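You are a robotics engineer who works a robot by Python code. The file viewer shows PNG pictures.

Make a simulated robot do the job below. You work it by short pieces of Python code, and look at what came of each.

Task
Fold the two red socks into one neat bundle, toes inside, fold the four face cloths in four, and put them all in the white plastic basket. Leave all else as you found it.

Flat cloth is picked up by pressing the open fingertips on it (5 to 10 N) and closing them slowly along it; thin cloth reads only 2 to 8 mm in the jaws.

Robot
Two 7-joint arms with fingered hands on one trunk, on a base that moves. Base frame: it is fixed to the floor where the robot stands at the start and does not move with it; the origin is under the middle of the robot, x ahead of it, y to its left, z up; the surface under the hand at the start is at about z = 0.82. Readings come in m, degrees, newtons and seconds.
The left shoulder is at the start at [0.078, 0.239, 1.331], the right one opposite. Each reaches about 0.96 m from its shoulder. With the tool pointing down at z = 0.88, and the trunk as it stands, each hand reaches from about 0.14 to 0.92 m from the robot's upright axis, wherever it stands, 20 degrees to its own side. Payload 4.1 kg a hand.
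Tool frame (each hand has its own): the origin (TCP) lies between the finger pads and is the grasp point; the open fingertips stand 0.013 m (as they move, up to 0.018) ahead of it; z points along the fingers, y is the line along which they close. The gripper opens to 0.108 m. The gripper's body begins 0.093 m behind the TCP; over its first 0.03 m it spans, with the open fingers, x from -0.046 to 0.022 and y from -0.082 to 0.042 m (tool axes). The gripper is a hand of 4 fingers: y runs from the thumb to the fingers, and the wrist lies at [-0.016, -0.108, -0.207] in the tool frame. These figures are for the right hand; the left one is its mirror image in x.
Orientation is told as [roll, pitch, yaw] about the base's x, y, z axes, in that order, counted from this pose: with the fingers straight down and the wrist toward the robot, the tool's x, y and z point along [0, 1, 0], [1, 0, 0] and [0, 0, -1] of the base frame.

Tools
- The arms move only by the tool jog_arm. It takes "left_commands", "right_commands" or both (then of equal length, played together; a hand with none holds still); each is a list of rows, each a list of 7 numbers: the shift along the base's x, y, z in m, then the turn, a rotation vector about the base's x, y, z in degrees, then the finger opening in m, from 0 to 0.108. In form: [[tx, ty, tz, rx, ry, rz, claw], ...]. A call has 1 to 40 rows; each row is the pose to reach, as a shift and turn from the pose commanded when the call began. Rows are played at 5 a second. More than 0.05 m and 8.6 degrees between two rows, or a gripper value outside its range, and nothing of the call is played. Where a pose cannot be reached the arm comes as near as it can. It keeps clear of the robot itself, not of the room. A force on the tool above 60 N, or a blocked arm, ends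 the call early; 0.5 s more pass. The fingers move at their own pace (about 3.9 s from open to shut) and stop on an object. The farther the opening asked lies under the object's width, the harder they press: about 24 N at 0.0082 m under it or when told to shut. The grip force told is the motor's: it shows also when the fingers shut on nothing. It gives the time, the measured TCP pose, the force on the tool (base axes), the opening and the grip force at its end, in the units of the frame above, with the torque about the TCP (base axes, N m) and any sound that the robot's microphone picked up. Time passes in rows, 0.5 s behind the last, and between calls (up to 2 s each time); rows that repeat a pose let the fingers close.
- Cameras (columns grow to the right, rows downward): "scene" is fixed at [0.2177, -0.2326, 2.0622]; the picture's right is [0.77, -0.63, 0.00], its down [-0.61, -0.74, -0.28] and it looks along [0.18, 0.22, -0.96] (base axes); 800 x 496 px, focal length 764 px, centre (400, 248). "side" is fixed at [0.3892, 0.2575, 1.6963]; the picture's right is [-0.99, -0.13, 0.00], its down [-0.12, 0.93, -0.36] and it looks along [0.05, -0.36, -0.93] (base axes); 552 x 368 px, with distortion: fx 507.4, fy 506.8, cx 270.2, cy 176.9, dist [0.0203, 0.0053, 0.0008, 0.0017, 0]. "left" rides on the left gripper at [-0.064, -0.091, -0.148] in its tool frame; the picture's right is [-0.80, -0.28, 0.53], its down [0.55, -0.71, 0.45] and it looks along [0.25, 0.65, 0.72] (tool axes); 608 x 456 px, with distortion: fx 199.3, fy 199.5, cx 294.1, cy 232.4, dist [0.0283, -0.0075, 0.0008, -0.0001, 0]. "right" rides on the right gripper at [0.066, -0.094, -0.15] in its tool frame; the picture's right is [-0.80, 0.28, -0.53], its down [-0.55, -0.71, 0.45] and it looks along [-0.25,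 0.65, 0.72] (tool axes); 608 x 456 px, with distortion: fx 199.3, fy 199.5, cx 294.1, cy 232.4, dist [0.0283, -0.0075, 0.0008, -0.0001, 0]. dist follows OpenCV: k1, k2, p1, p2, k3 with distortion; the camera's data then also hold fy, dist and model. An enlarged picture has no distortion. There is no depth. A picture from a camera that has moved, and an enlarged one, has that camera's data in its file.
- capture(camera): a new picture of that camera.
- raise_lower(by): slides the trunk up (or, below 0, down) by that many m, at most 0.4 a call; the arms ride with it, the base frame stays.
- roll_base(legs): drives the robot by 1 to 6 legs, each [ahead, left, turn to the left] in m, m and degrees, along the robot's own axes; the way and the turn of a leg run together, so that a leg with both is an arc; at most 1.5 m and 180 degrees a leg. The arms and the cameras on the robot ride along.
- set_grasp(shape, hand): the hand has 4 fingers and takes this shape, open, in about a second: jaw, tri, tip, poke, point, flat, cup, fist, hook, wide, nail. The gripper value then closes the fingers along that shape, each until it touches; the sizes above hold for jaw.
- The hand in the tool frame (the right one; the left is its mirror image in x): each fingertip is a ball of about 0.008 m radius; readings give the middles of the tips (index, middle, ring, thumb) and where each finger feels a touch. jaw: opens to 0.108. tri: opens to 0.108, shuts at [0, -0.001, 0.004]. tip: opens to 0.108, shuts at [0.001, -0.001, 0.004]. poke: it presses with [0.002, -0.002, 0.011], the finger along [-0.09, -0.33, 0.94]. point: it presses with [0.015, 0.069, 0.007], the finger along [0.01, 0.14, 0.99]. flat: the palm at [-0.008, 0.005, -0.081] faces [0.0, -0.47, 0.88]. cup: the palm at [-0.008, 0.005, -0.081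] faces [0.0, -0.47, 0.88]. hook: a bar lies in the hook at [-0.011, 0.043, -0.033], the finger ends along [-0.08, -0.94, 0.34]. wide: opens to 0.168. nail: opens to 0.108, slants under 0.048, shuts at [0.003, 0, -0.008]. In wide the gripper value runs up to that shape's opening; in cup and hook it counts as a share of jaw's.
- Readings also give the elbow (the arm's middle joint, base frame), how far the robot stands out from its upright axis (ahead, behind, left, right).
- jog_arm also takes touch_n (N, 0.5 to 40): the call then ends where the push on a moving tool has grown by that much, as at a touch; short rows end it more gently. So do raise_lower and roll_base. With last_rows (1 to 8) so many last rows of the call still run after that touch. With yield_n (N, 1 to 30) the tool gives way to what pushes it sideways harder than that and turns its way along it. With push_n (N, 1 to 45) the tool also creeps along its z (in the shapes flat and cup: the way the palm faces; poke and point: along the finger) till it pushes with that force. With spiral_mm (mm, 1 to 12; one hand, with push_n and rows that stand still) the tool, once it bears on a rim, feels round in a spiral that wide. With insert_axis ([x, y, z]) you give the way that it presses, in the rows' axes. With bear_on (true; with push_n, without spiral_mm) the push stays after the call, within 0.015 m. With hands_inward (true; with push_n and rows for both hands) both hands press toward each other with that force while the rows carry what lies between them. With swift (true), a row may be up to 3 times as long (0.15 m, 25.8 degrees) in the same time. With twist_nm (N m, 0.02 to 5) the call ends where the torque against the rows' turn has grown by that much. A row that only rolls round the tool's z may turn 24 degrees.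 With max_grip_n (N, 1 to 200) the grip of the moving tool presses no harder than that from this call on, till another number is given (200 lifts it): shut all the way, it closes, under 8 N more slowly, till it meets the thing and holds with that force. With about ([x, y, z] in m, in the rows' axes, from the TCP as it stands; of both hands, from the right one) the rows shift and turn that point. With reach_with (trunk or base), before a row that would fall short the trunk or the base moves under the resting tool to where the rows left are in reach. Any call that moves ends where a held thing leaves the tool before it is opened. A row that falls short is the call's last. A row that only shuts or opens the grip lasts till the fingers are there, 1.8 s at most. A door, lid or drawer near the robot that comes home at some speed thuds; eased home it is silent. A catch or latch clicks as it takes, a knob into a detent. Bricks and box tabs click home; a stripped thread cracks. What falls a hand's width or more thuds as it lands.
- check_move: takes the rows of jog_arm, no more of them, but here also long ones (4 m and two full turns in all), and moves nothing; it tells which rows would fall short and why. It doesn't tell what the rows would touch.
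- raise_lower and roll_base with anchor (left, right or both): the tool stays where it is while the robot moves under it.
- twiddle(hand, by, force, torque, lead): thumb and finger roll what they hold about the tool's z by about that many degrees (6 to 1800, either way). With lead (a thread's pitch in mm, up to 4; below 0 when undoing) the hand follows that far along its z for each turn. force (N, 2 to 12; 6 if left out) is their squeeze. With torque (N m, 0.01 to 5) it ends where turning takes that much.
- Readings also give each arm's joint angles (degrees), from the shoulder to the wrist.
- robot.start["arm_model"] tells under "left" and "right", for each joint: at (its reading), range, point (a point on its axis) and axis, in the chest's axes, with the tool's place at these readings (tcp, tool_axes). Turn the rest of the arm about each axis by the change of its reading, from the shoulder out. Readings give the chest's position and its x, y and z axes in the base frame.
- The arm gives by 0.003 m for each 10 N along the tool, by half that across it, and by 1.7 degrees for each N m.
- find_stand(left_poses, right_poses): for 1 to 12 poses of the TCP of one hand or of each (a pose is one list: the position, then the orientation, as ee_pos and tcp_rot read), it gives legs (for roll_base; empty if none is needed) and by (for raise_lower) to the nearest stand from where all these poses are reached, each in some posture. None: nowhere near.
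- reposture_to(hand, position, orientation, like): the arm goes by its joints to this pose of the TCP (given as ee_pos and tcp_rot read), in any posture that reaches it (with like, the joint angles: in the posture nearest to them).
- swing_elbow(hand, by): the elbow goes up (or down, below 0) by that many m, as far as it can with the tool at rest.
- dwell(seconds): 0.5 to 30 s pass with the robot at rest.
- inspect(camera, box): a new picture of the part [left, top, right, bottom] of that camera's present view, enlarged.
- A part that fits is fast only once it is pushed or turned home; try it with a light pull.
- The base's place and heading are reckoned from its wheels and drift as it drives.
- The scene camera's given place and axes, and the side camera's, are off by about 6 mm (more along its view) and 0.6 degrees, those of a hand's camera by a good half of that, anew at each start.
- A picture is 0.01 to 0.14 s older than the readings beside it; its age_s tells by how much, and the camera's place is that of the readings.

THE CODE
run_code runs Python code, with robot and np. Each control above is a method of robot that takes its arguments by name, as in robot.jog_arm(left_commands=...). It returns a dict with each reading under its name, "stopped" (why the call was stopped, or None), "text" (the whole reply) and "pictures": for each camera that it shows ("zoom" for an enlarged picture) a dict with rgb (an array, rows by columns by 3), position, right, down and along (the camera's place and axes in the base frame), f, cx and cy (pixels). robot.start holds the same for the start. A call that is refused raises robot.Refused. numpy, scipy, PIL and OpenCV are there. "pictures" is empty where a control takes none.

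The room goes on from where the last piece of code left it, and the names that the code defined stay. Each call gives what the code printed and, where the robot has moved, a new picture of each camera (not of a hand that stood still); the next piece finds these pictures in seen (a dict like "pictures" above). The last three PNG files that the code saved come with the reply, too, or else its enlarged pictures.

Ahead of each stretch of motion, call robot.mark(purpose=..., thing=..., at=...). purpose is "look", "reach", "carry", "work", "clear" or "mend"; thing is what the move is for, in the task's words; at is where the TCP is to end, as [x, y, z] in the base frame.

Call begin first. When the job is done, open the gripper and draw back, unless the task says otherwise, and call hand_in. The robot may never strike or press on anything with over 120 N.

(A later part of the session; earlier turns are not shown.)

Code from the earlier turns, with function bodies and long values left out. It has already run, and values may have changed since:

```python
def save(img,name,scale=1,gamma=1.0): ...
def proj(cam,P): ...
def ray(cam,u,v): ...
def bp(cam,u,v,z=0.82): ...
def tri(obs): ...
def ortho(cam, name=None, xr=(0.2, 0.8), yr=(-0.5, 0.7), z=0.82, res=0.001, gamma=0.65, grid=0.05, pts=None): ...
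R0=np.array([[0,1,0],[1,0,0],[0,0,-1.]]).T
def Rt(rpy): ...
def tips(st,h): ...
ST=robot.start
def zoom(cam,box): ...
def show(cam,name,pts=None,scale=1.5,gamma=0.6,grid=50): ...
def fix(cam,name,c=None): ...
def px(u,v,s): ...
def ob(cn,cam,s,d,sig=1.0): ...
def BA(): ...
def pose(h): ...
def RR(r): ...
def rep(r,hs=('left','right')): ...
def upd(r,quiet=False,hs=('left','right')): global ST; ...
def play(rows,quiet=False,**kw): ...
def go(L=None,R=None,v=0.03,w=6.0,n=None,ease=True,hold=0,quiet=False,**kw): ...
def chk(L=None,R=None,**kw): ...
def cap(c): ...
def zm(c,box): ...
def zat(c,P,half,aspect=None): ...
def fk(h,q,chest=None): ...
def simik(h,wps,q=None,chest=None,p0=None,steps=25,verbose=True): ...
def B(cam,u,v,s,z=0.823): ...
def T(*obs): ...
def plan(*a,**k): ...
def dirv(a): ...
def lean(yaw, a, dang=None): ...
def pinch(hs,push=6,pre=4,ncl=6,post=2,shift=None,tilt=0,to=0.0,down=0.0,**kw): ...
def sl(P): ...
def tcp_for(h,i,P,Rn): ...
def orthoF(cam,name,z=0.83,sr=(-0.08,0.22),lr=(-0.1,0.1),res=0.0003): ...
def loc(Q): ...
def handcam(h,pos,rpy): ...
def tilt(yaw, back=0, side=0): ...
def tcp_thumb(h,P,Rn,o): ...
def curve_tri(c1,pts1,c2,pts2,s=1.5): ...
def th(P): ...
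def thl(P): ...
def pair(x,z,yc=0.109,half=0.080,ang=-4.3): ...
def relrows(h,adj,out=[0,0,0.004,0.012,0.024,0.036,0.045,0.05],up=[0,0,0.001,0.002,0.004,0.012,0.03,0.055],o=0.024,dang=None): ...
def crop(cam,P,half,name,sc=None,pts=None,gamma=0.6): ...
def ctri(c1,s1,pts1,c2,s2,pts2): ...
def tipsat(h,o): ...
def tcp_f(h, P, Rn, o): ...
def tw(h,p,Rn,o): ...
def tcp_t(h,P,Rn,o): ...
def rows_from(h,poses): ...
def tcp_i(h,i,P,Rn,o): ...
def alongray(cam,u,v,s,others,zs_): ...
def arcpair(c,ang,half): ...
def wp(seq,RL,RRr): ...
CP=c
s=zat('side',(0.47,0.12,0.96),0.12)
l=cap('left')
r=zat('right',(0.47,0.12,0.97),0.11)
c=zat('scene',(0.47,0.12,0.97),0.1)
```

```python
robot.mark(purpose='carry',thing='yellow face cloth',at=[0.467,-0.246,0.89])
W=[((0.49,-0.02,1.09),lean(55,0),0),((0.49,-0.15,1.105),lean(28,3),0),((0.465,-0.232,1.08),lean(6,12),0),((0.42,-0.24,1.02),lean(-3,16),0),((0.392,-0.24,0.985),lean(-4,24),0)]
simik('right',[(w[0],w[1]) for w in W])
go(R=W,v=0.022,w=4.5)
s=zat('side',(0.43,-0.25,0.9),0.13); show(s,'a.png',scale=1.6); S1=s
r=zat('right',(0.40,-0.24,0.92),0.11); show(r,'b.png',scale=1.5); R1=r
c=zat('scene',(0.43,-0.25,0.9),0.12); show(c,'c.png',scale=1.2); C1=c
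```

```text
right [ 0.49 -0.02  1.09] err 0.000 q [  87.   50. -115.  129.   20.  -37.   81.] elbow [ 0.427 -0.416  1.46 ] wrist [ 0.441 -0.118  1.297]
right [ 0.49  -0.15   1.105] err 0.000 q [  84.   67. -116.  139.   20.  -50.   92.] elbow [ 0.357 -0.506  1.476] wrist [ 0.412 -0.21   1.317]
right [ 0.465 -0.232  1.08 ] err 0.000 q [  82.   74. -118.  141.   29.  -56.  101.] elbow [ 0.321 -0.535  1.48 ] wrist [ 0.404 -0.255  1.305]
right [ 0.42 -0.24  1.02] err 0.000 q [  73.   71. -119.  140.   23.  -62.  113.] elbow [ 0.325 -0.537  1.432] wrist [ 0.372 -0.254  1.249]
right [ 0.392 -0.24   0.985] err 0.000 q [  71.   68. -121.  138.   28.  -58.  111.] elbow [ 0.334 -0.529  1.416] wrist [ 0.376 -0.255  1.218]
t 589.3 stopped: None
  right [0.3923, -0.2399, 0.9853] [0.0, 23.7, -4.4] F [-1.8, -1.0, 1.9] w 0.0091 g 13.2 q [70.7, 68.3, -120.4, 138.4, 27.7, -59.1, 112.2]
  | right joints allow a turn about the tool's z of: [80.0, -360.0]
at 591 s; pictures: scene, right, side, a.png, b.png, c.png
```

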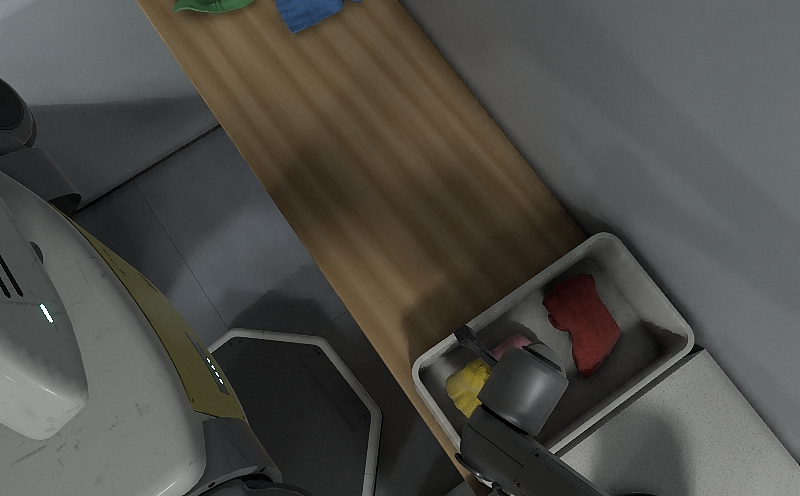

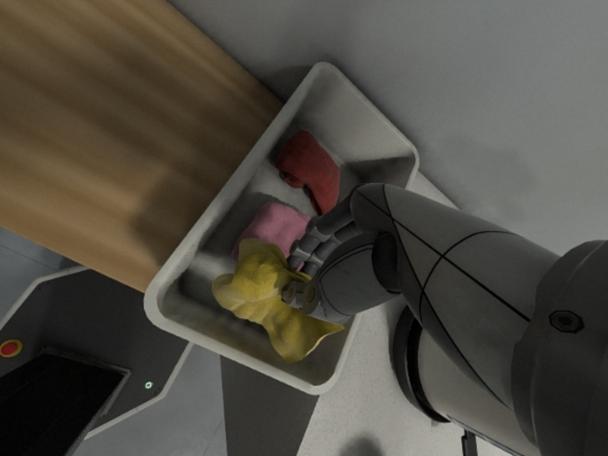

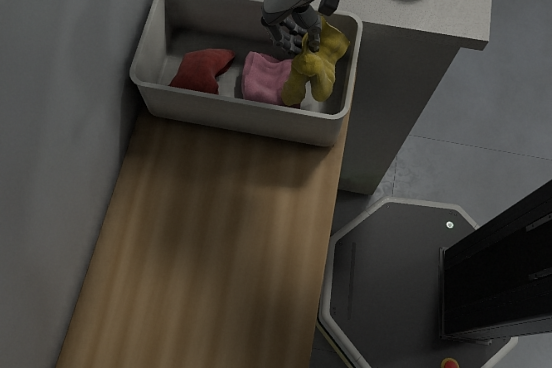

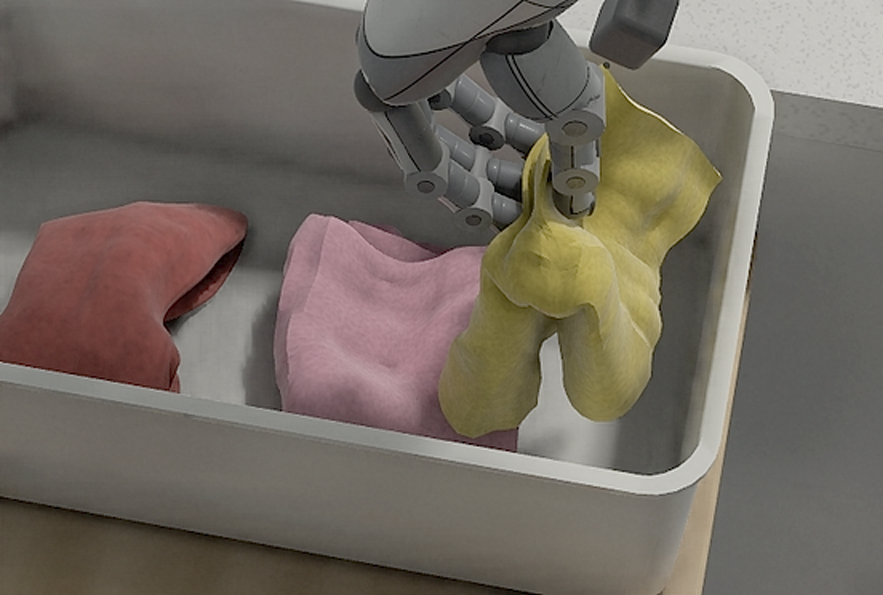

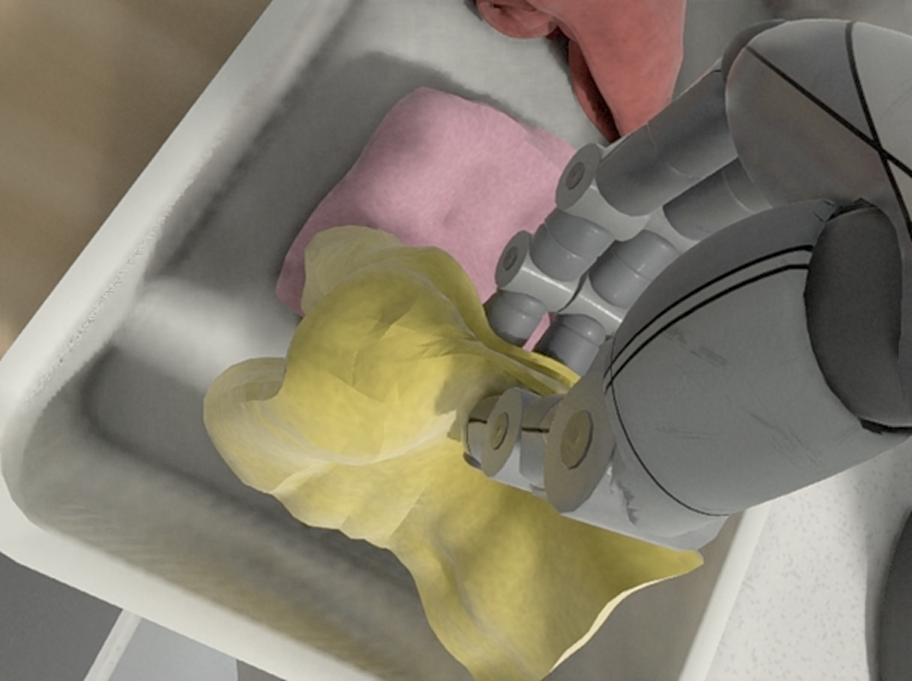

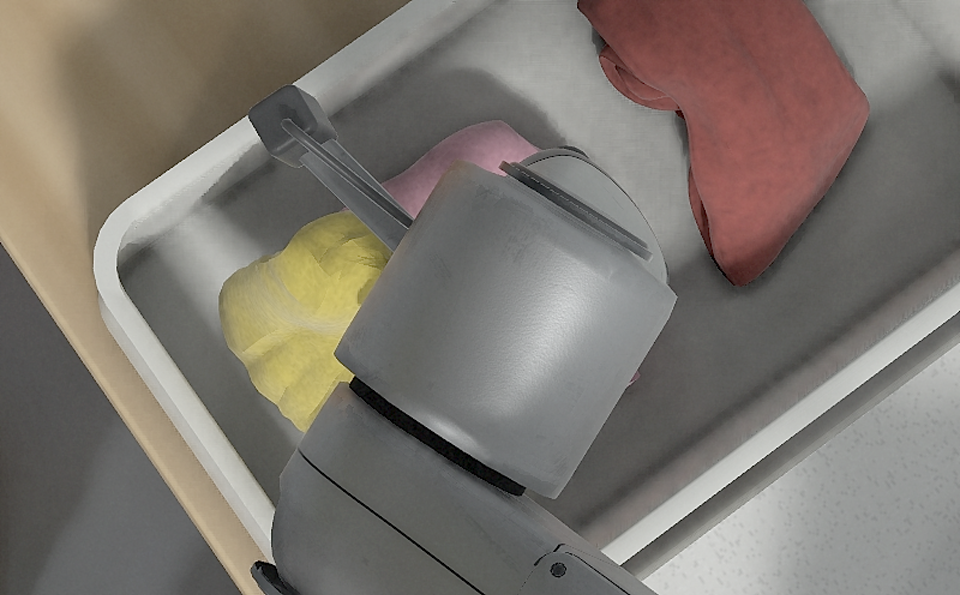

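```python
print('pink far+y',T((C1,500,121,1.2),(R1,425,88,1.5)))
print('pink far-y',T((CP,718,368,1.3),(S1,312,214,1.6)))
print('pink near+y',T((CP,252,310,1.3),(R1,278,292,1.5)))
print('pink dimple',T((CP,480,298,1.3),(R1,455,212,1.5)))
print('pink dimple',T((CP,480,298,1.3),(S1,392,367,1.6)))
print('yel thumb-side -y corner',T((S1,721,178,1.6),(R1,505,690,1.5)))
print('yel top open corner',T((S1,605,65,1.6),(R1,703,555,1.5)))
print('yel thumb-side +y end',T((S1,610,420,1.6),(R1,212,390,1.5)), T((C1,222,295,1.2),(R1,212,390,1.5)))
print('yel finger-side +y end',T((S1,470,435,1.6),(R1,315,238,1.5)))
```

```text
pink far+y (array([ 0.4927, -0.1995,  0.8609]), np.float64(0.1))
pink far-y (array([ 0.4965, -0.3028,  0.8632]), np.float64(0.2))
pink near+y (array([ 0.3948, -0.1897,  0.8199]), np.float64(1.9))
pink dimple (array([ 0.4525, -0.2351,  0.8578]), np.float64(2.6))
pink dimple (array([ 0.4514, -0.2353,  0.8492]), np.float64(2.9))
yel thumb-side -y corner (array([ 0.3153, -0.2972,  0.931 ]), np.float64(2.0))
yel top open corner (array([ 0.378 , -0.074 ,  1.2771]), np.float64(10468.5))
yel thumb-side +y end (array([ 0.3541, -0.1819,  0.9164]), np.float64(7.1)) (array([ 0.3532, -0.1829,  0.8715]), np.float64(2.1))
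yel finger-side +y end (array([ 0.4119, -0.1881,  0.8803]), np.float64(3.6))
at 591 s; pictures: none, as the robot has not moved
```

```python
W=[((0.376,-0.241,0.958),lean(-4,30),0),((0.378,-0.242,0.942),lean(-4,33),0),((0.40,-0.243,0.934),lean(-5,33),0),((0.43,-0.244,0.923),lean(-5,33),0),((0.455,-0.245,0.906),lean(-6,33),0),((0.471,-0.246,0.889),lean(-6,33),0)]
go(R=W,v=0.012,w=3)
s=zat('side',(0.45,-0.25,0.88),0.12); show(s,'a.png',scale=1.6); S1=s
r=zat('right',(0.44,-0.24,0.88),0.11); show(r,'b.png',scale=1.5); R1=r
c=zat('scene',(0.45,-0.25,0.88),0.12); show(c,'c.png',scale=1.2); C1=c
print(tips(ST,'right').round(3))
```

```text
t 594.6 stopped: None
  right [0.4708, -0.2459, 0.8889] [-0.1, 33.3, -5.7] F [-1.8, -1.6, 1.8] w 0.0049 g 14.0 q [70.7, 54.7, -120.7, 111.3, 50.9, -42.2, 97.2]
  | right joints allow a turn about the tool's z of: [150.0, -40.0]
[[ 0.479 -0.237  0.88 ]
 [ 0.477 -0.256  0.88 ]
 [ 0.472 -0.273  0.885]
 [ 0.458 -0.244  0.893]]
at 595 s; pictures: scene, right, side, a.png, b.png, c.png
```

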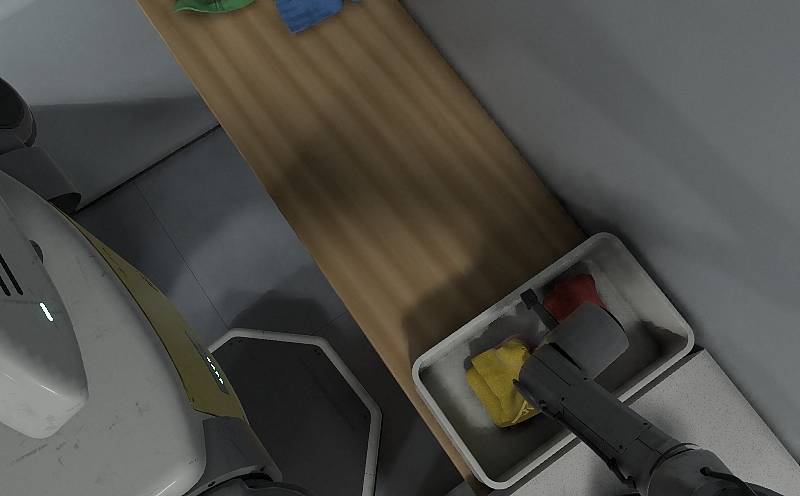

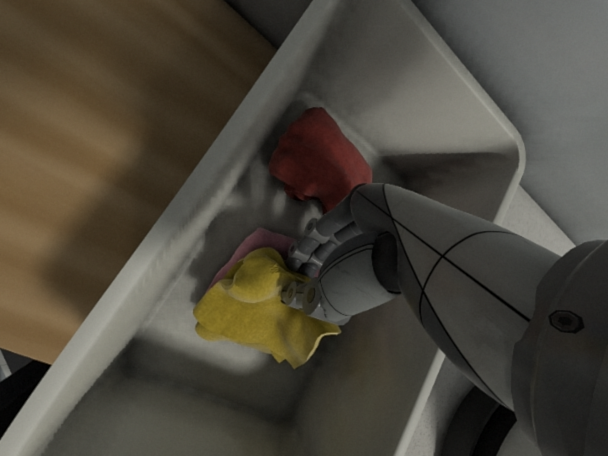

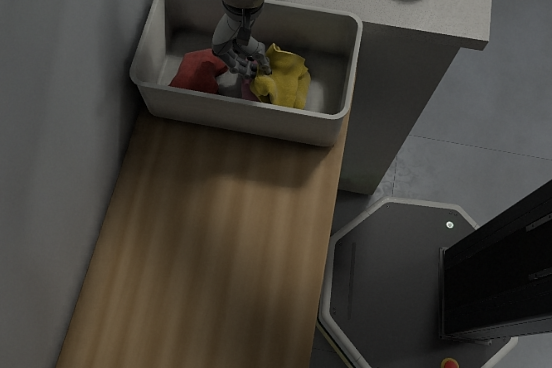

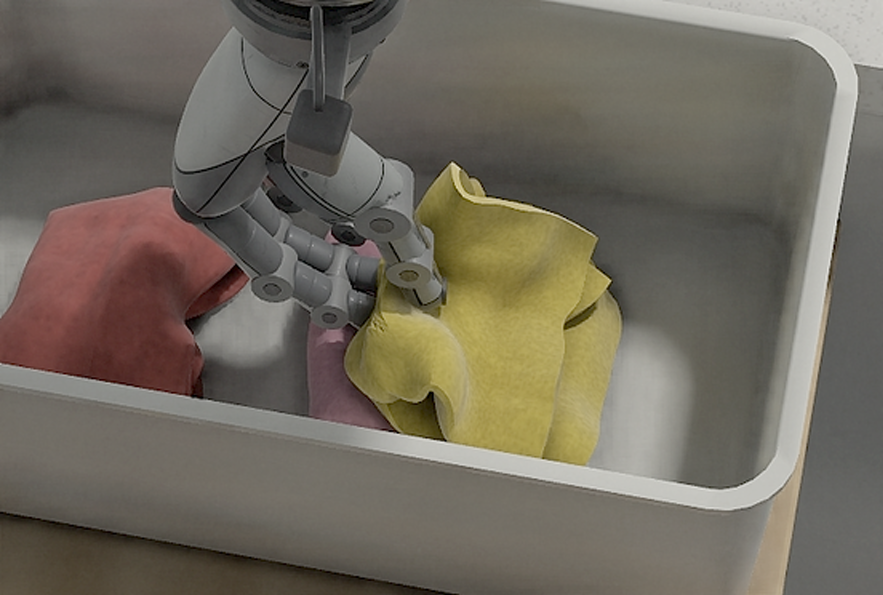

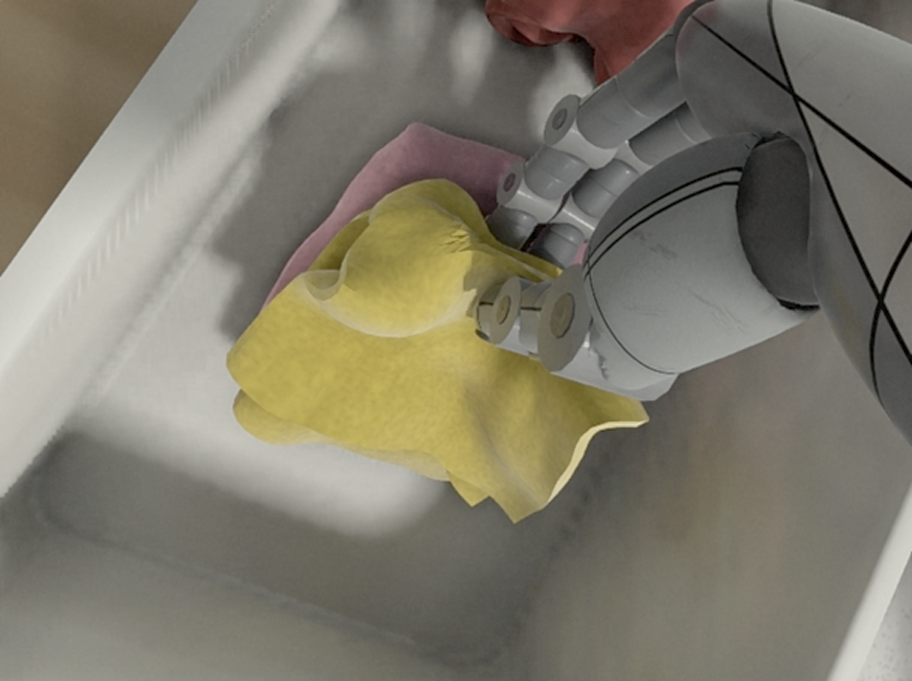

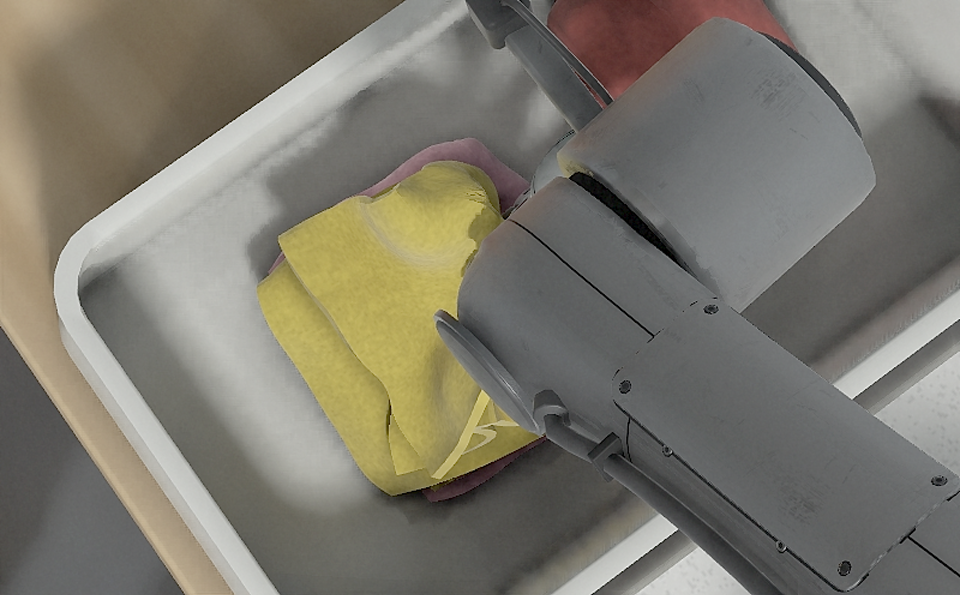

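```python
s=zat('side',(0.41,-0.25,0.86),0.06); show(s,'a.png',scale=1.7); S2=s
r=zat('right',(0.40,-0.245,0.86),0.065); show(r,'b.png',scale=1.6); R2=r
c=zat('scene',(0.41,-0.25,0.86),0.07); show(c,'c.png',scale=1.3); C2=c
```

```text
at 595 s; pictures: a.png, b.png, c.png
```

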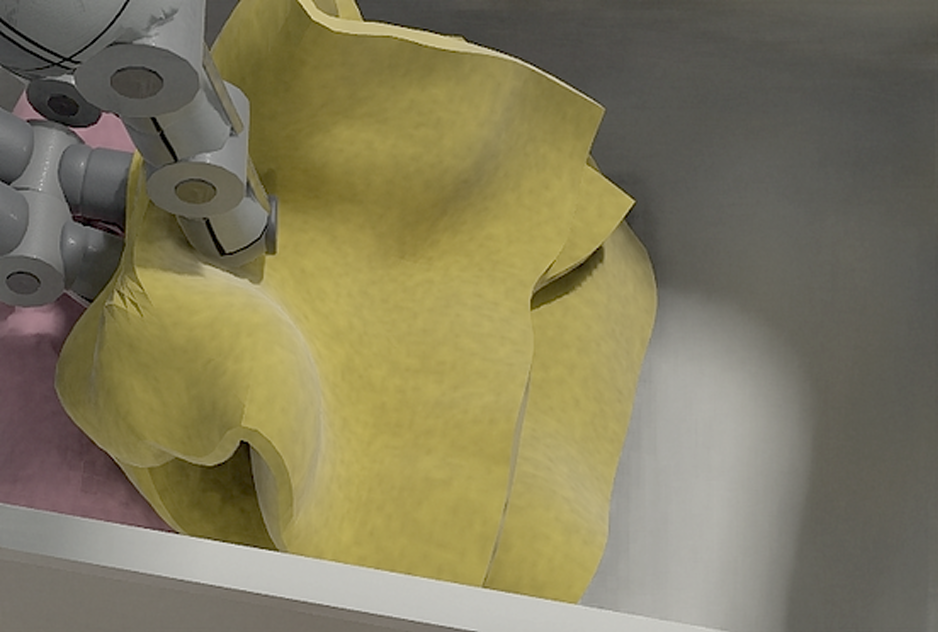

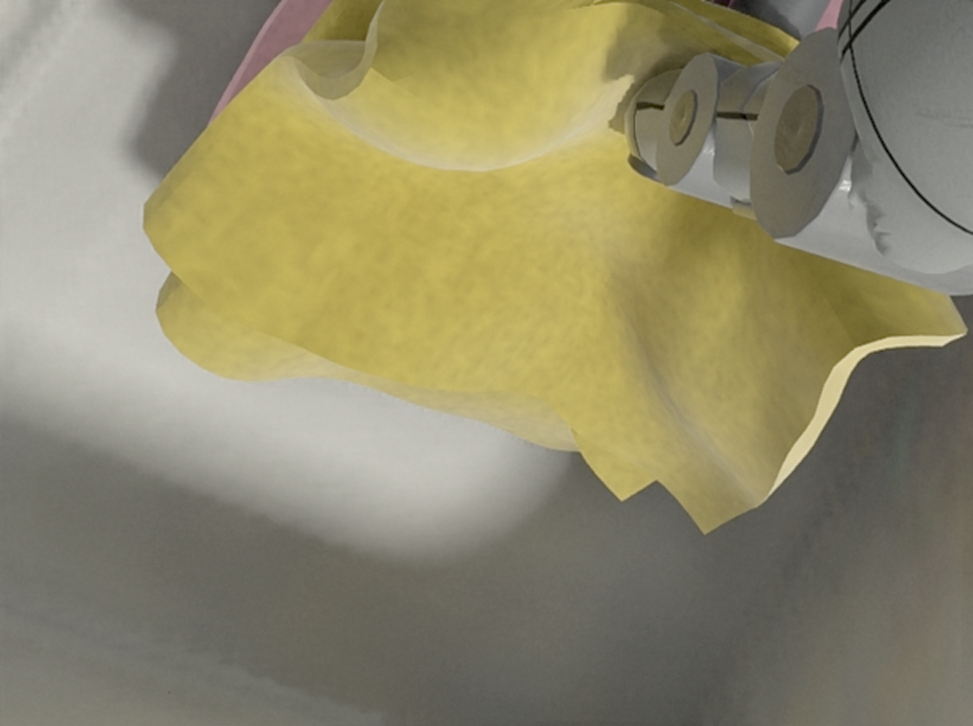

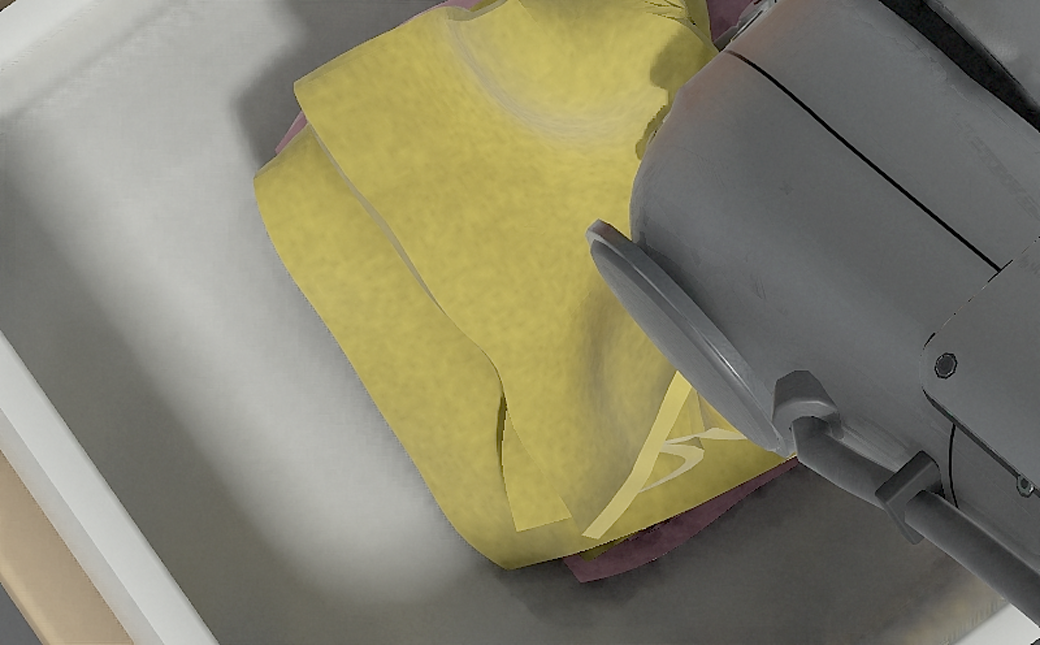

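```python
print('upper +y',T((C2,295,85,1.3),(R2,145,215,1.6)))
print('upper inner -y',T((C2,518,528,1.3),(R2,622,498,1.6),(S2,634,202,1.7)))
print('upper outer -y',T((C2,590,535,1.3),(R2,706,532,1.6),(S2,604,108,1.7)))
print('lower +y',T((C2,255,180,1.3),(R2,160,300,1.6)))
print('lower -y',T((C2,510,568,1.3),(S2,625,222,1.7)))
print('lower -y',T((C2,460,530,1.3),(S2,657,295,1.7)))
print('pink -y',T((C2,582,581,1.3),(S2,600,200,1.7)), B(C2,582,581,1.3,0.826))
print('fold -y top',T((S1,453,162,1.6),(R1,647,420,1.5)))
c=zat('scene',(0.39,-0.295,0.845),0.03); show(c,'a.png',scale=1.2,gamma=0.5)
c=zat('scene',(0.39,-0.195,0.845),0.03); show(c,'b.png',scale=1.2,gamma=0.5)
```

```text
upper +y (array([ 0.4053, -0.1808,  0.8631]), np.float64(2.1))
upper inner -y (array([ 0.3826, -0.2835,  0.8529]), np.float64(3.0))
upper outer -y (array([ 0.3906, -0.293 ,  0.8699]), np.float64(2.1))
lower +y (array([ 0.3872, -0.1903,  0.8483]), np.float64(0.9))
lower -y (array([ 0.3806, -0.2897,  0.8359]), np.float64(8.6))
lower -y (array([ 0.3751, -0.2762,  0.8335]), np.float64(0.4))
pink -y (array([ 0.3892, -0.3015,  0.826 ]), np.float64(1.7)) [ 0.3897 -0.3016  0.826 ]
fold -y top (array([ 0.4506, -0.2901,  0.9155]), np.float64(1.9))
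at 595 s; pictures: a.png, b.png
```

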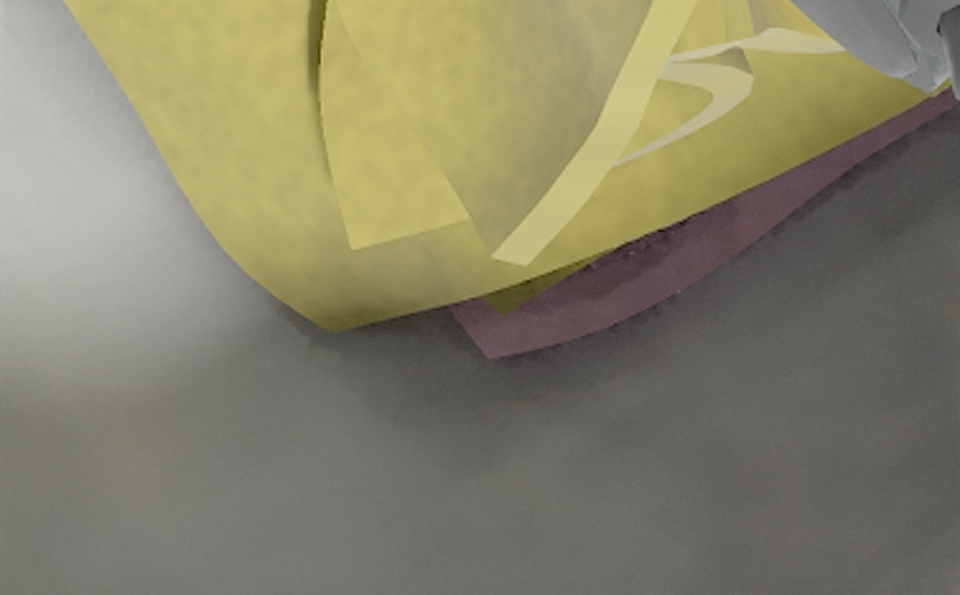

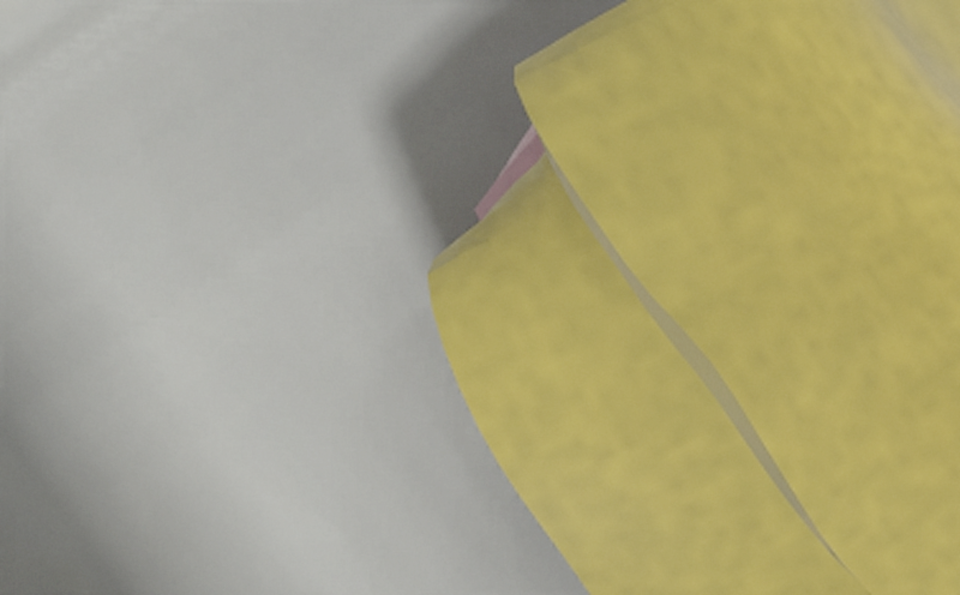

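```python
robot.mark(purpose='clear',thing='yellow face cloth',at=[0.52,-0.246,0.89])
seq=[(0.458,0.893,33,0.012),(0.4585,0.893,30,0.018),(0.459,0.893,27,0.024),(0.460,0.8935,23,0.030),(0.462,0.894,19,0.036),(0.465,0.895,15,0.042),(0.470,0.8965,11,0.048),(0.476,0.897,7,0.048),(0.482,0.895,4,0.048),(0.486,0.891,2,0.048),(0.487,0.887,0,0.048)]
poses=[]
for x,z,a,o in seq:
    Rn=lean(-6,a); poses.append((tcp_t('right',(x,-0.244-(x-0.458)*0.1,z),Rn,o),Rn,o))
for p,Rn,o in poses[::2]:
    print(p.round(3),(p+tipsat('right',o)@(Rn.as_matrix()@R0).T).round(3).tolist())
play({'right':rows_from('right',poses)},max_grip_n=200)
s=zat('side',(0.45,-0.25,0.88),0.12); show(s,'a.png',scale=1.6); S1=s
r=zat('right',(0.44,-0.24,0.88),0.11); show(r,'b.png',scale=1.5); R1=r
c=zat('scene',(0.45,-0.25,0.88),0.12); show(c,'c.png',scale=1.2); C1=c
print(tips(ST,'right').round(3))
```

```text
[ 0.472 -0.243  0.887] [[0.483, -0.236, 0.876], [0.481, -0.254, 0.876], [0.48, -0.272, 0.879], [0.458, -0.244, 0.893]]
[ 0.479 -0.244  0.886] [[0.496, -0.237, 0.873], [0.494, -0.255, 0.873], [0.493, -0.273, 0.876], [0.459, -0.244, 0.893]]
[ 0.488 -0.245  0.888] [[0.513, -0.239, 0.876], [0.511, -0.257, 0.876], [0.51, -0.275, 0.878], [0.462, -0.244, 0.894]]
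[ 0.503 -0.247  0.893] [[0.534, -0.241, 0.883], [0.532, -0.259, 0.883], [0.531, -0.277, 0.886], [0.47, -0.245, 0.896]]
[ 0.515 -0.248  0.895] [[0.548, -0.243, 0.889], [0.546, -0.261, 0.889], [0.544, -0.278, 0.892], [0.482, -0.246, 0.895]]
[ 0.52  -0.248  0.89 ] [[0.553, -0.243, 0.886], [0.551, -0.261, 0.886], [0.549, -0.279, 0.889], [0.487, -0.247, 0.887]]
t 597.4 stopped: None
  right [0.52, -0.2485, 0.8899] [0.0, -0.1, -6.0] F [1.2, -0.7, 0.2] w 0.0473 g 0.0 q [54.6, 57.5, -112.5, 111.9, -1.4, -59.2, 123.0]
  | right joints allow a turn about the tool's z of: [90.0, -350.0]
[[ 0.551 -0.243  0.885]
 [ 0.55  -0.262  0.886]
 [ 0.549 -0.278  0.89 ]
 [ 0.488 -0.249  0.887]]
at 598 s; pictures: scene, right, side, a.png, b.png, c.png
```

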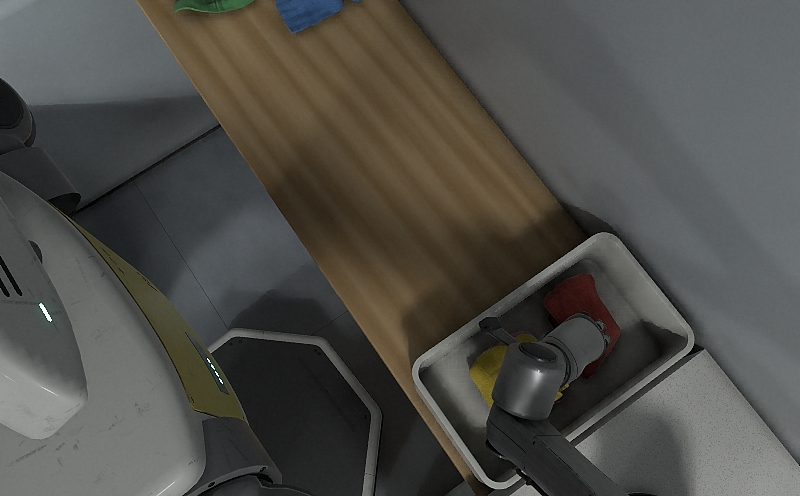

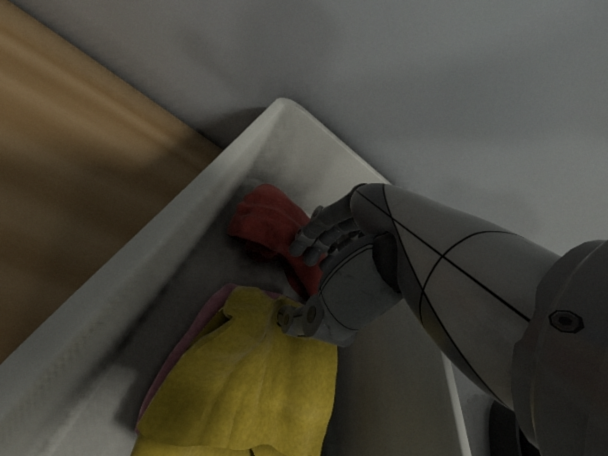

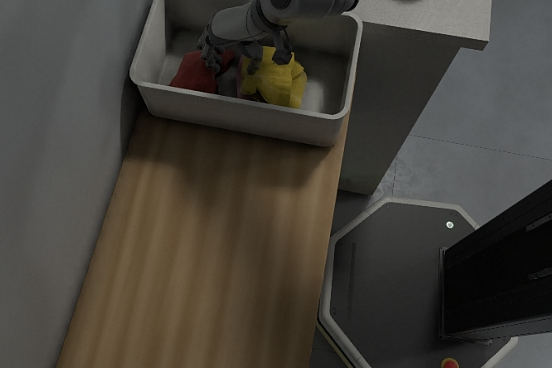

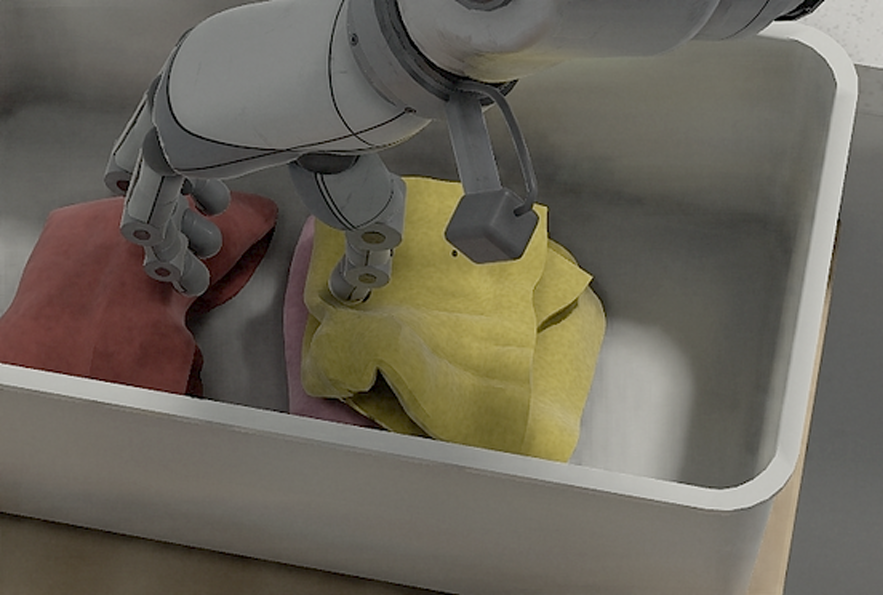

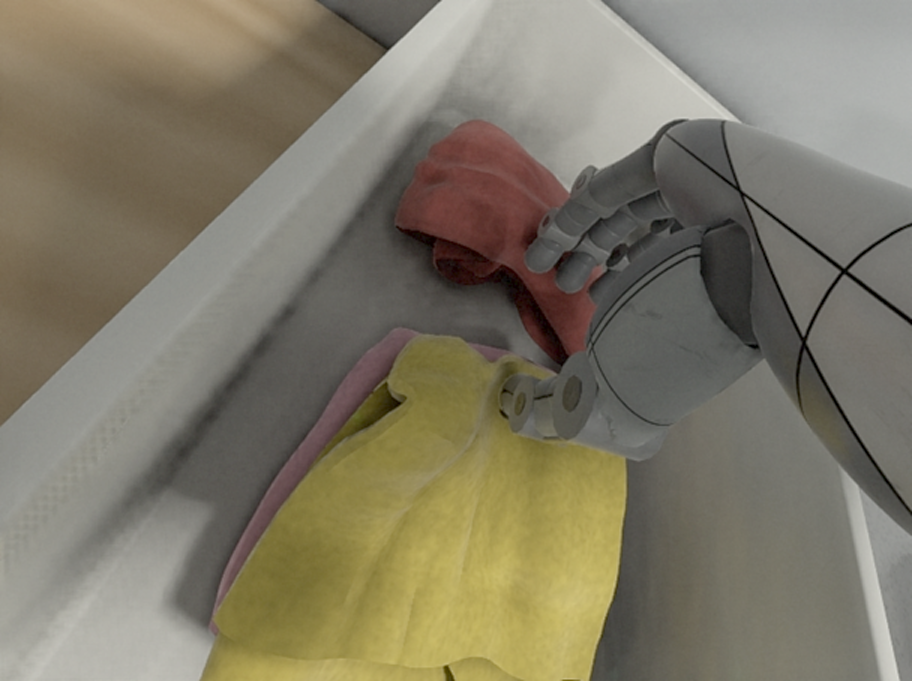

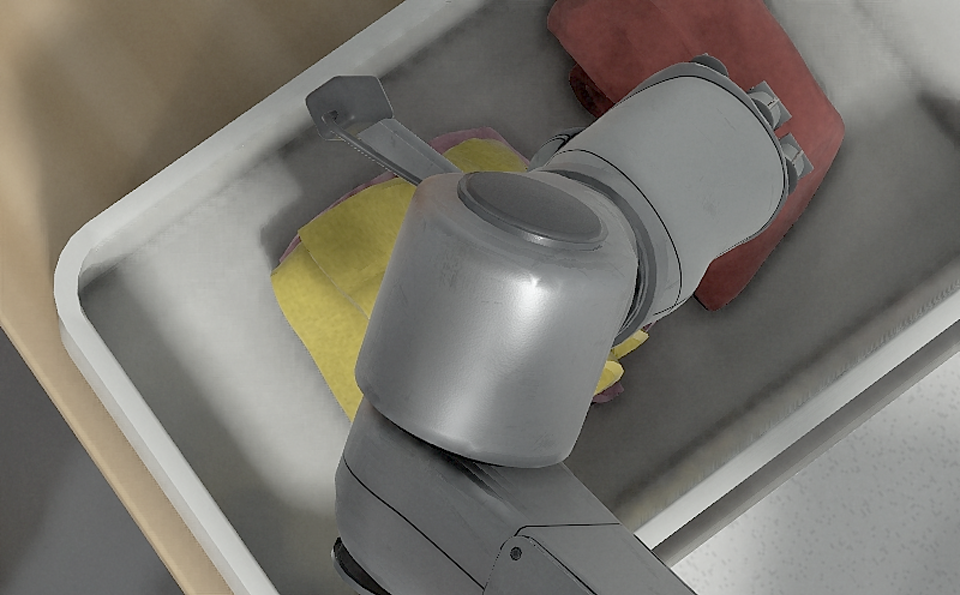

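```python
robot.mark(purpose='clear',thing='yellow face cloth',at=[0.53,-0.19,1.04])
go(R=[((0.521,-0.248,0.92),lean(-6,0),0.048),((0.525,-0.24,0.99),tilt(-2,0,-4),0.04),((0.53,-0.19,1.045),tilt(2,0,-14),0.032)],v=0.03)
s=zat('side',(0.45,-0.25,0.88),0.12); show(s,'a.png',scale=1.6); S1=s
r=zat('right',(0.45,-0.245,0.87),0.11); show(r,'b.png',scale=1.5); R1=r
c=zat('scene',(0.45,-0.25,0.88),0.12); show(c,'c.png',scale=1.2); C1=c
```

```text
t 600.0 stopped: None
  right [0.5297, -0.19, 1.0446] [14.0, 0.2, 2.1] F [-1.0, -1.4, -0.5] w 0.0325 g 0.1 q [65.8, 69.9, -107.1, 129.2, 6.6, -48.1, 117.9]
  | right joints allow a turn about the tool's z of: [90.0, -360.0]
at 600 s; pictures: scene, right, side, a.png, b.png, c.png
```

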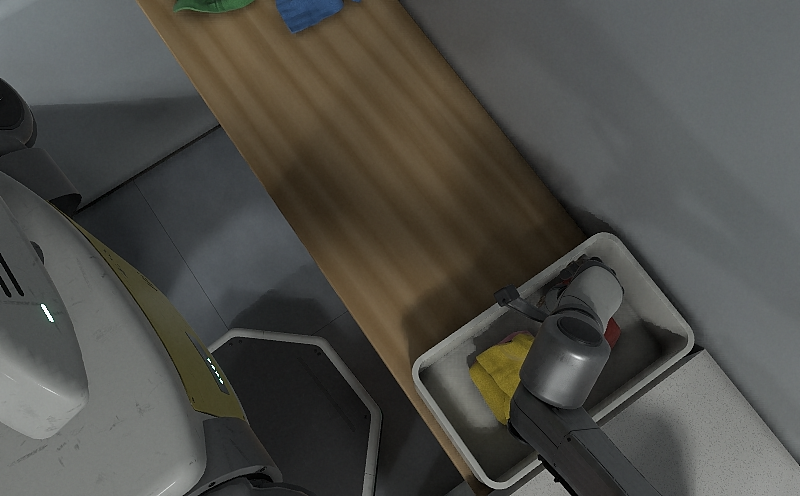

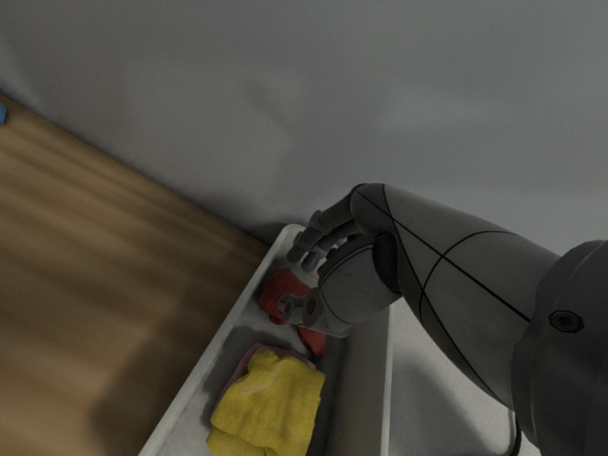

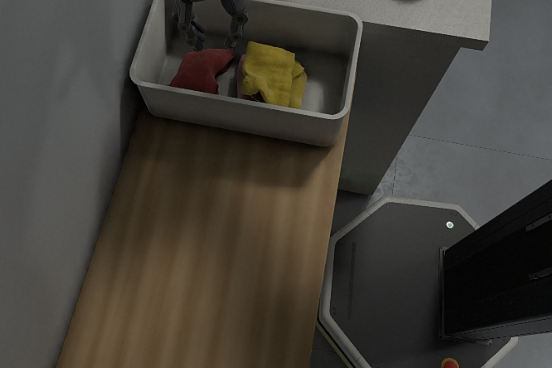

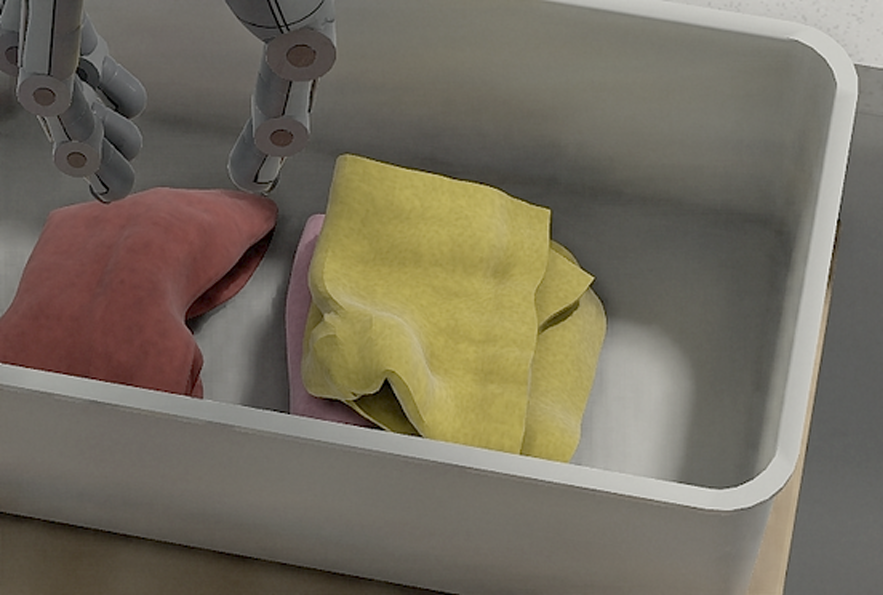

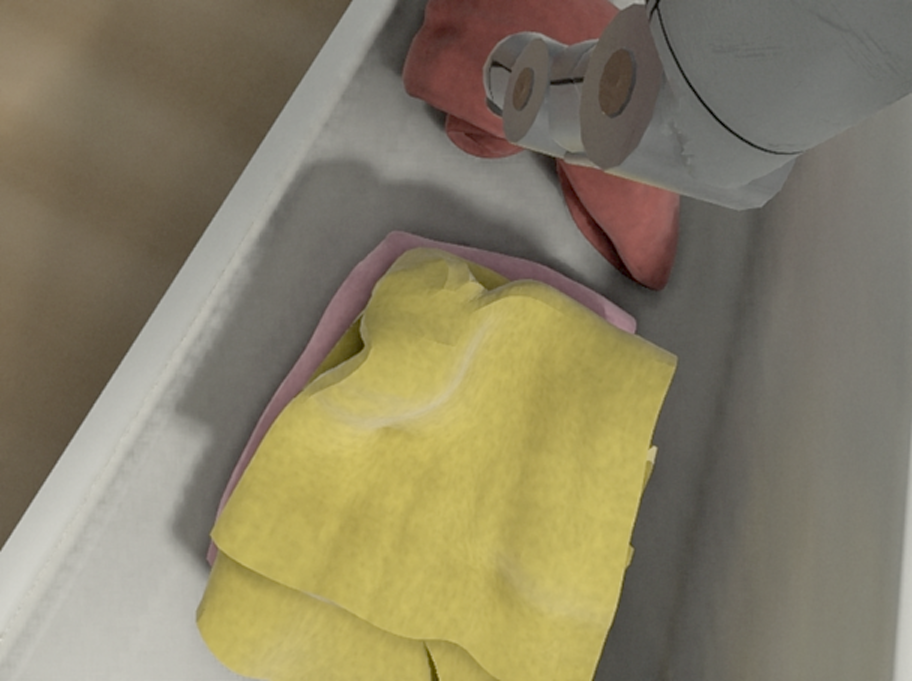

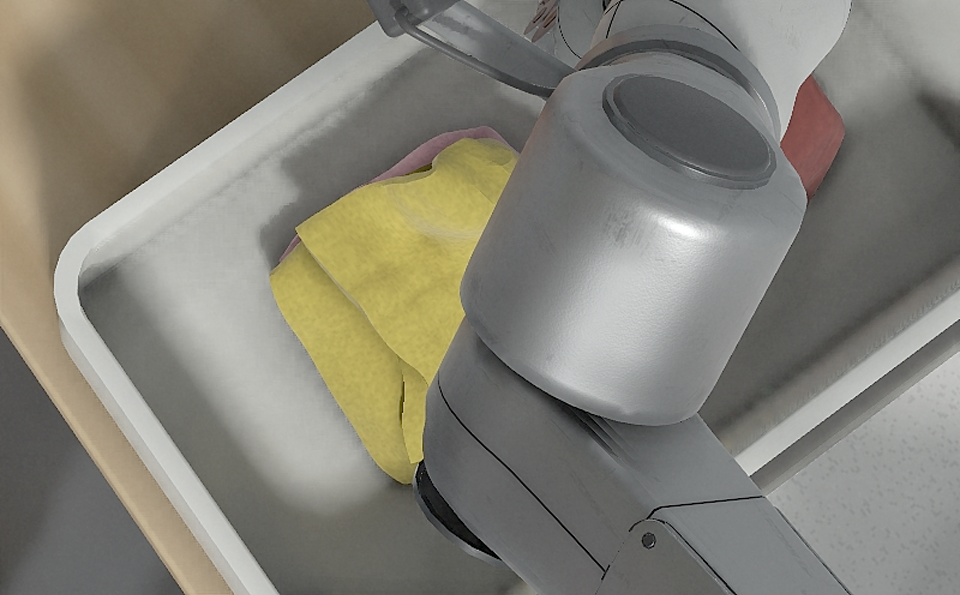

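```python
print('fold -y top',T((S1,345,155,1.6),(R1,677,357,1.5)))
print('fold +y',T((S1,308,385,1.6),(R1,410,252,1.5),(C1,462,140,1.2)))
print('pink -y',T((S1,312,215,1.6),(R1,635,325,1.5)))
print('upper +y',T((C1,296,228,1.2),(R1,212,535,1.5)))
print('bump',T((S1,383,385,1.6),(R1,362,340,1.5),(C1,432,168,1.2)))
l=cap('left'); L0=zat('left',(0.63,0.56,0.83),0.15); show(L0,'a.png',scale=1.6)
ortho(L0,'b.png',xr=(0.48,0.78),yr=(0.40,0.74),z=0.825,res=0.0004,grid=0.02)
c=zat('scene',(0.58,0.5,0.83),0.1); show(c,'c.png',scale=1.2); C0=c
```

```text
fold -y top (array([ 0.4959, -0.29  ,  0.9148]), np.float64(3.7))
fold +y (array([ 0.4939, -0.2005,  0.8836]), np.float64(15.7))
pink -y (array([ 0.5116, -0.2961,  0.86  ]), np.float64(0.6))
upper +y (array([ 0.4139, -0.1823,  0.8614]), np.float64(1.6))
bump (array([ 0.4676, -0.1988,  0.8938]), np.float64(4.1))
at 600 s; pictures: a.png, b.png, c.png
```

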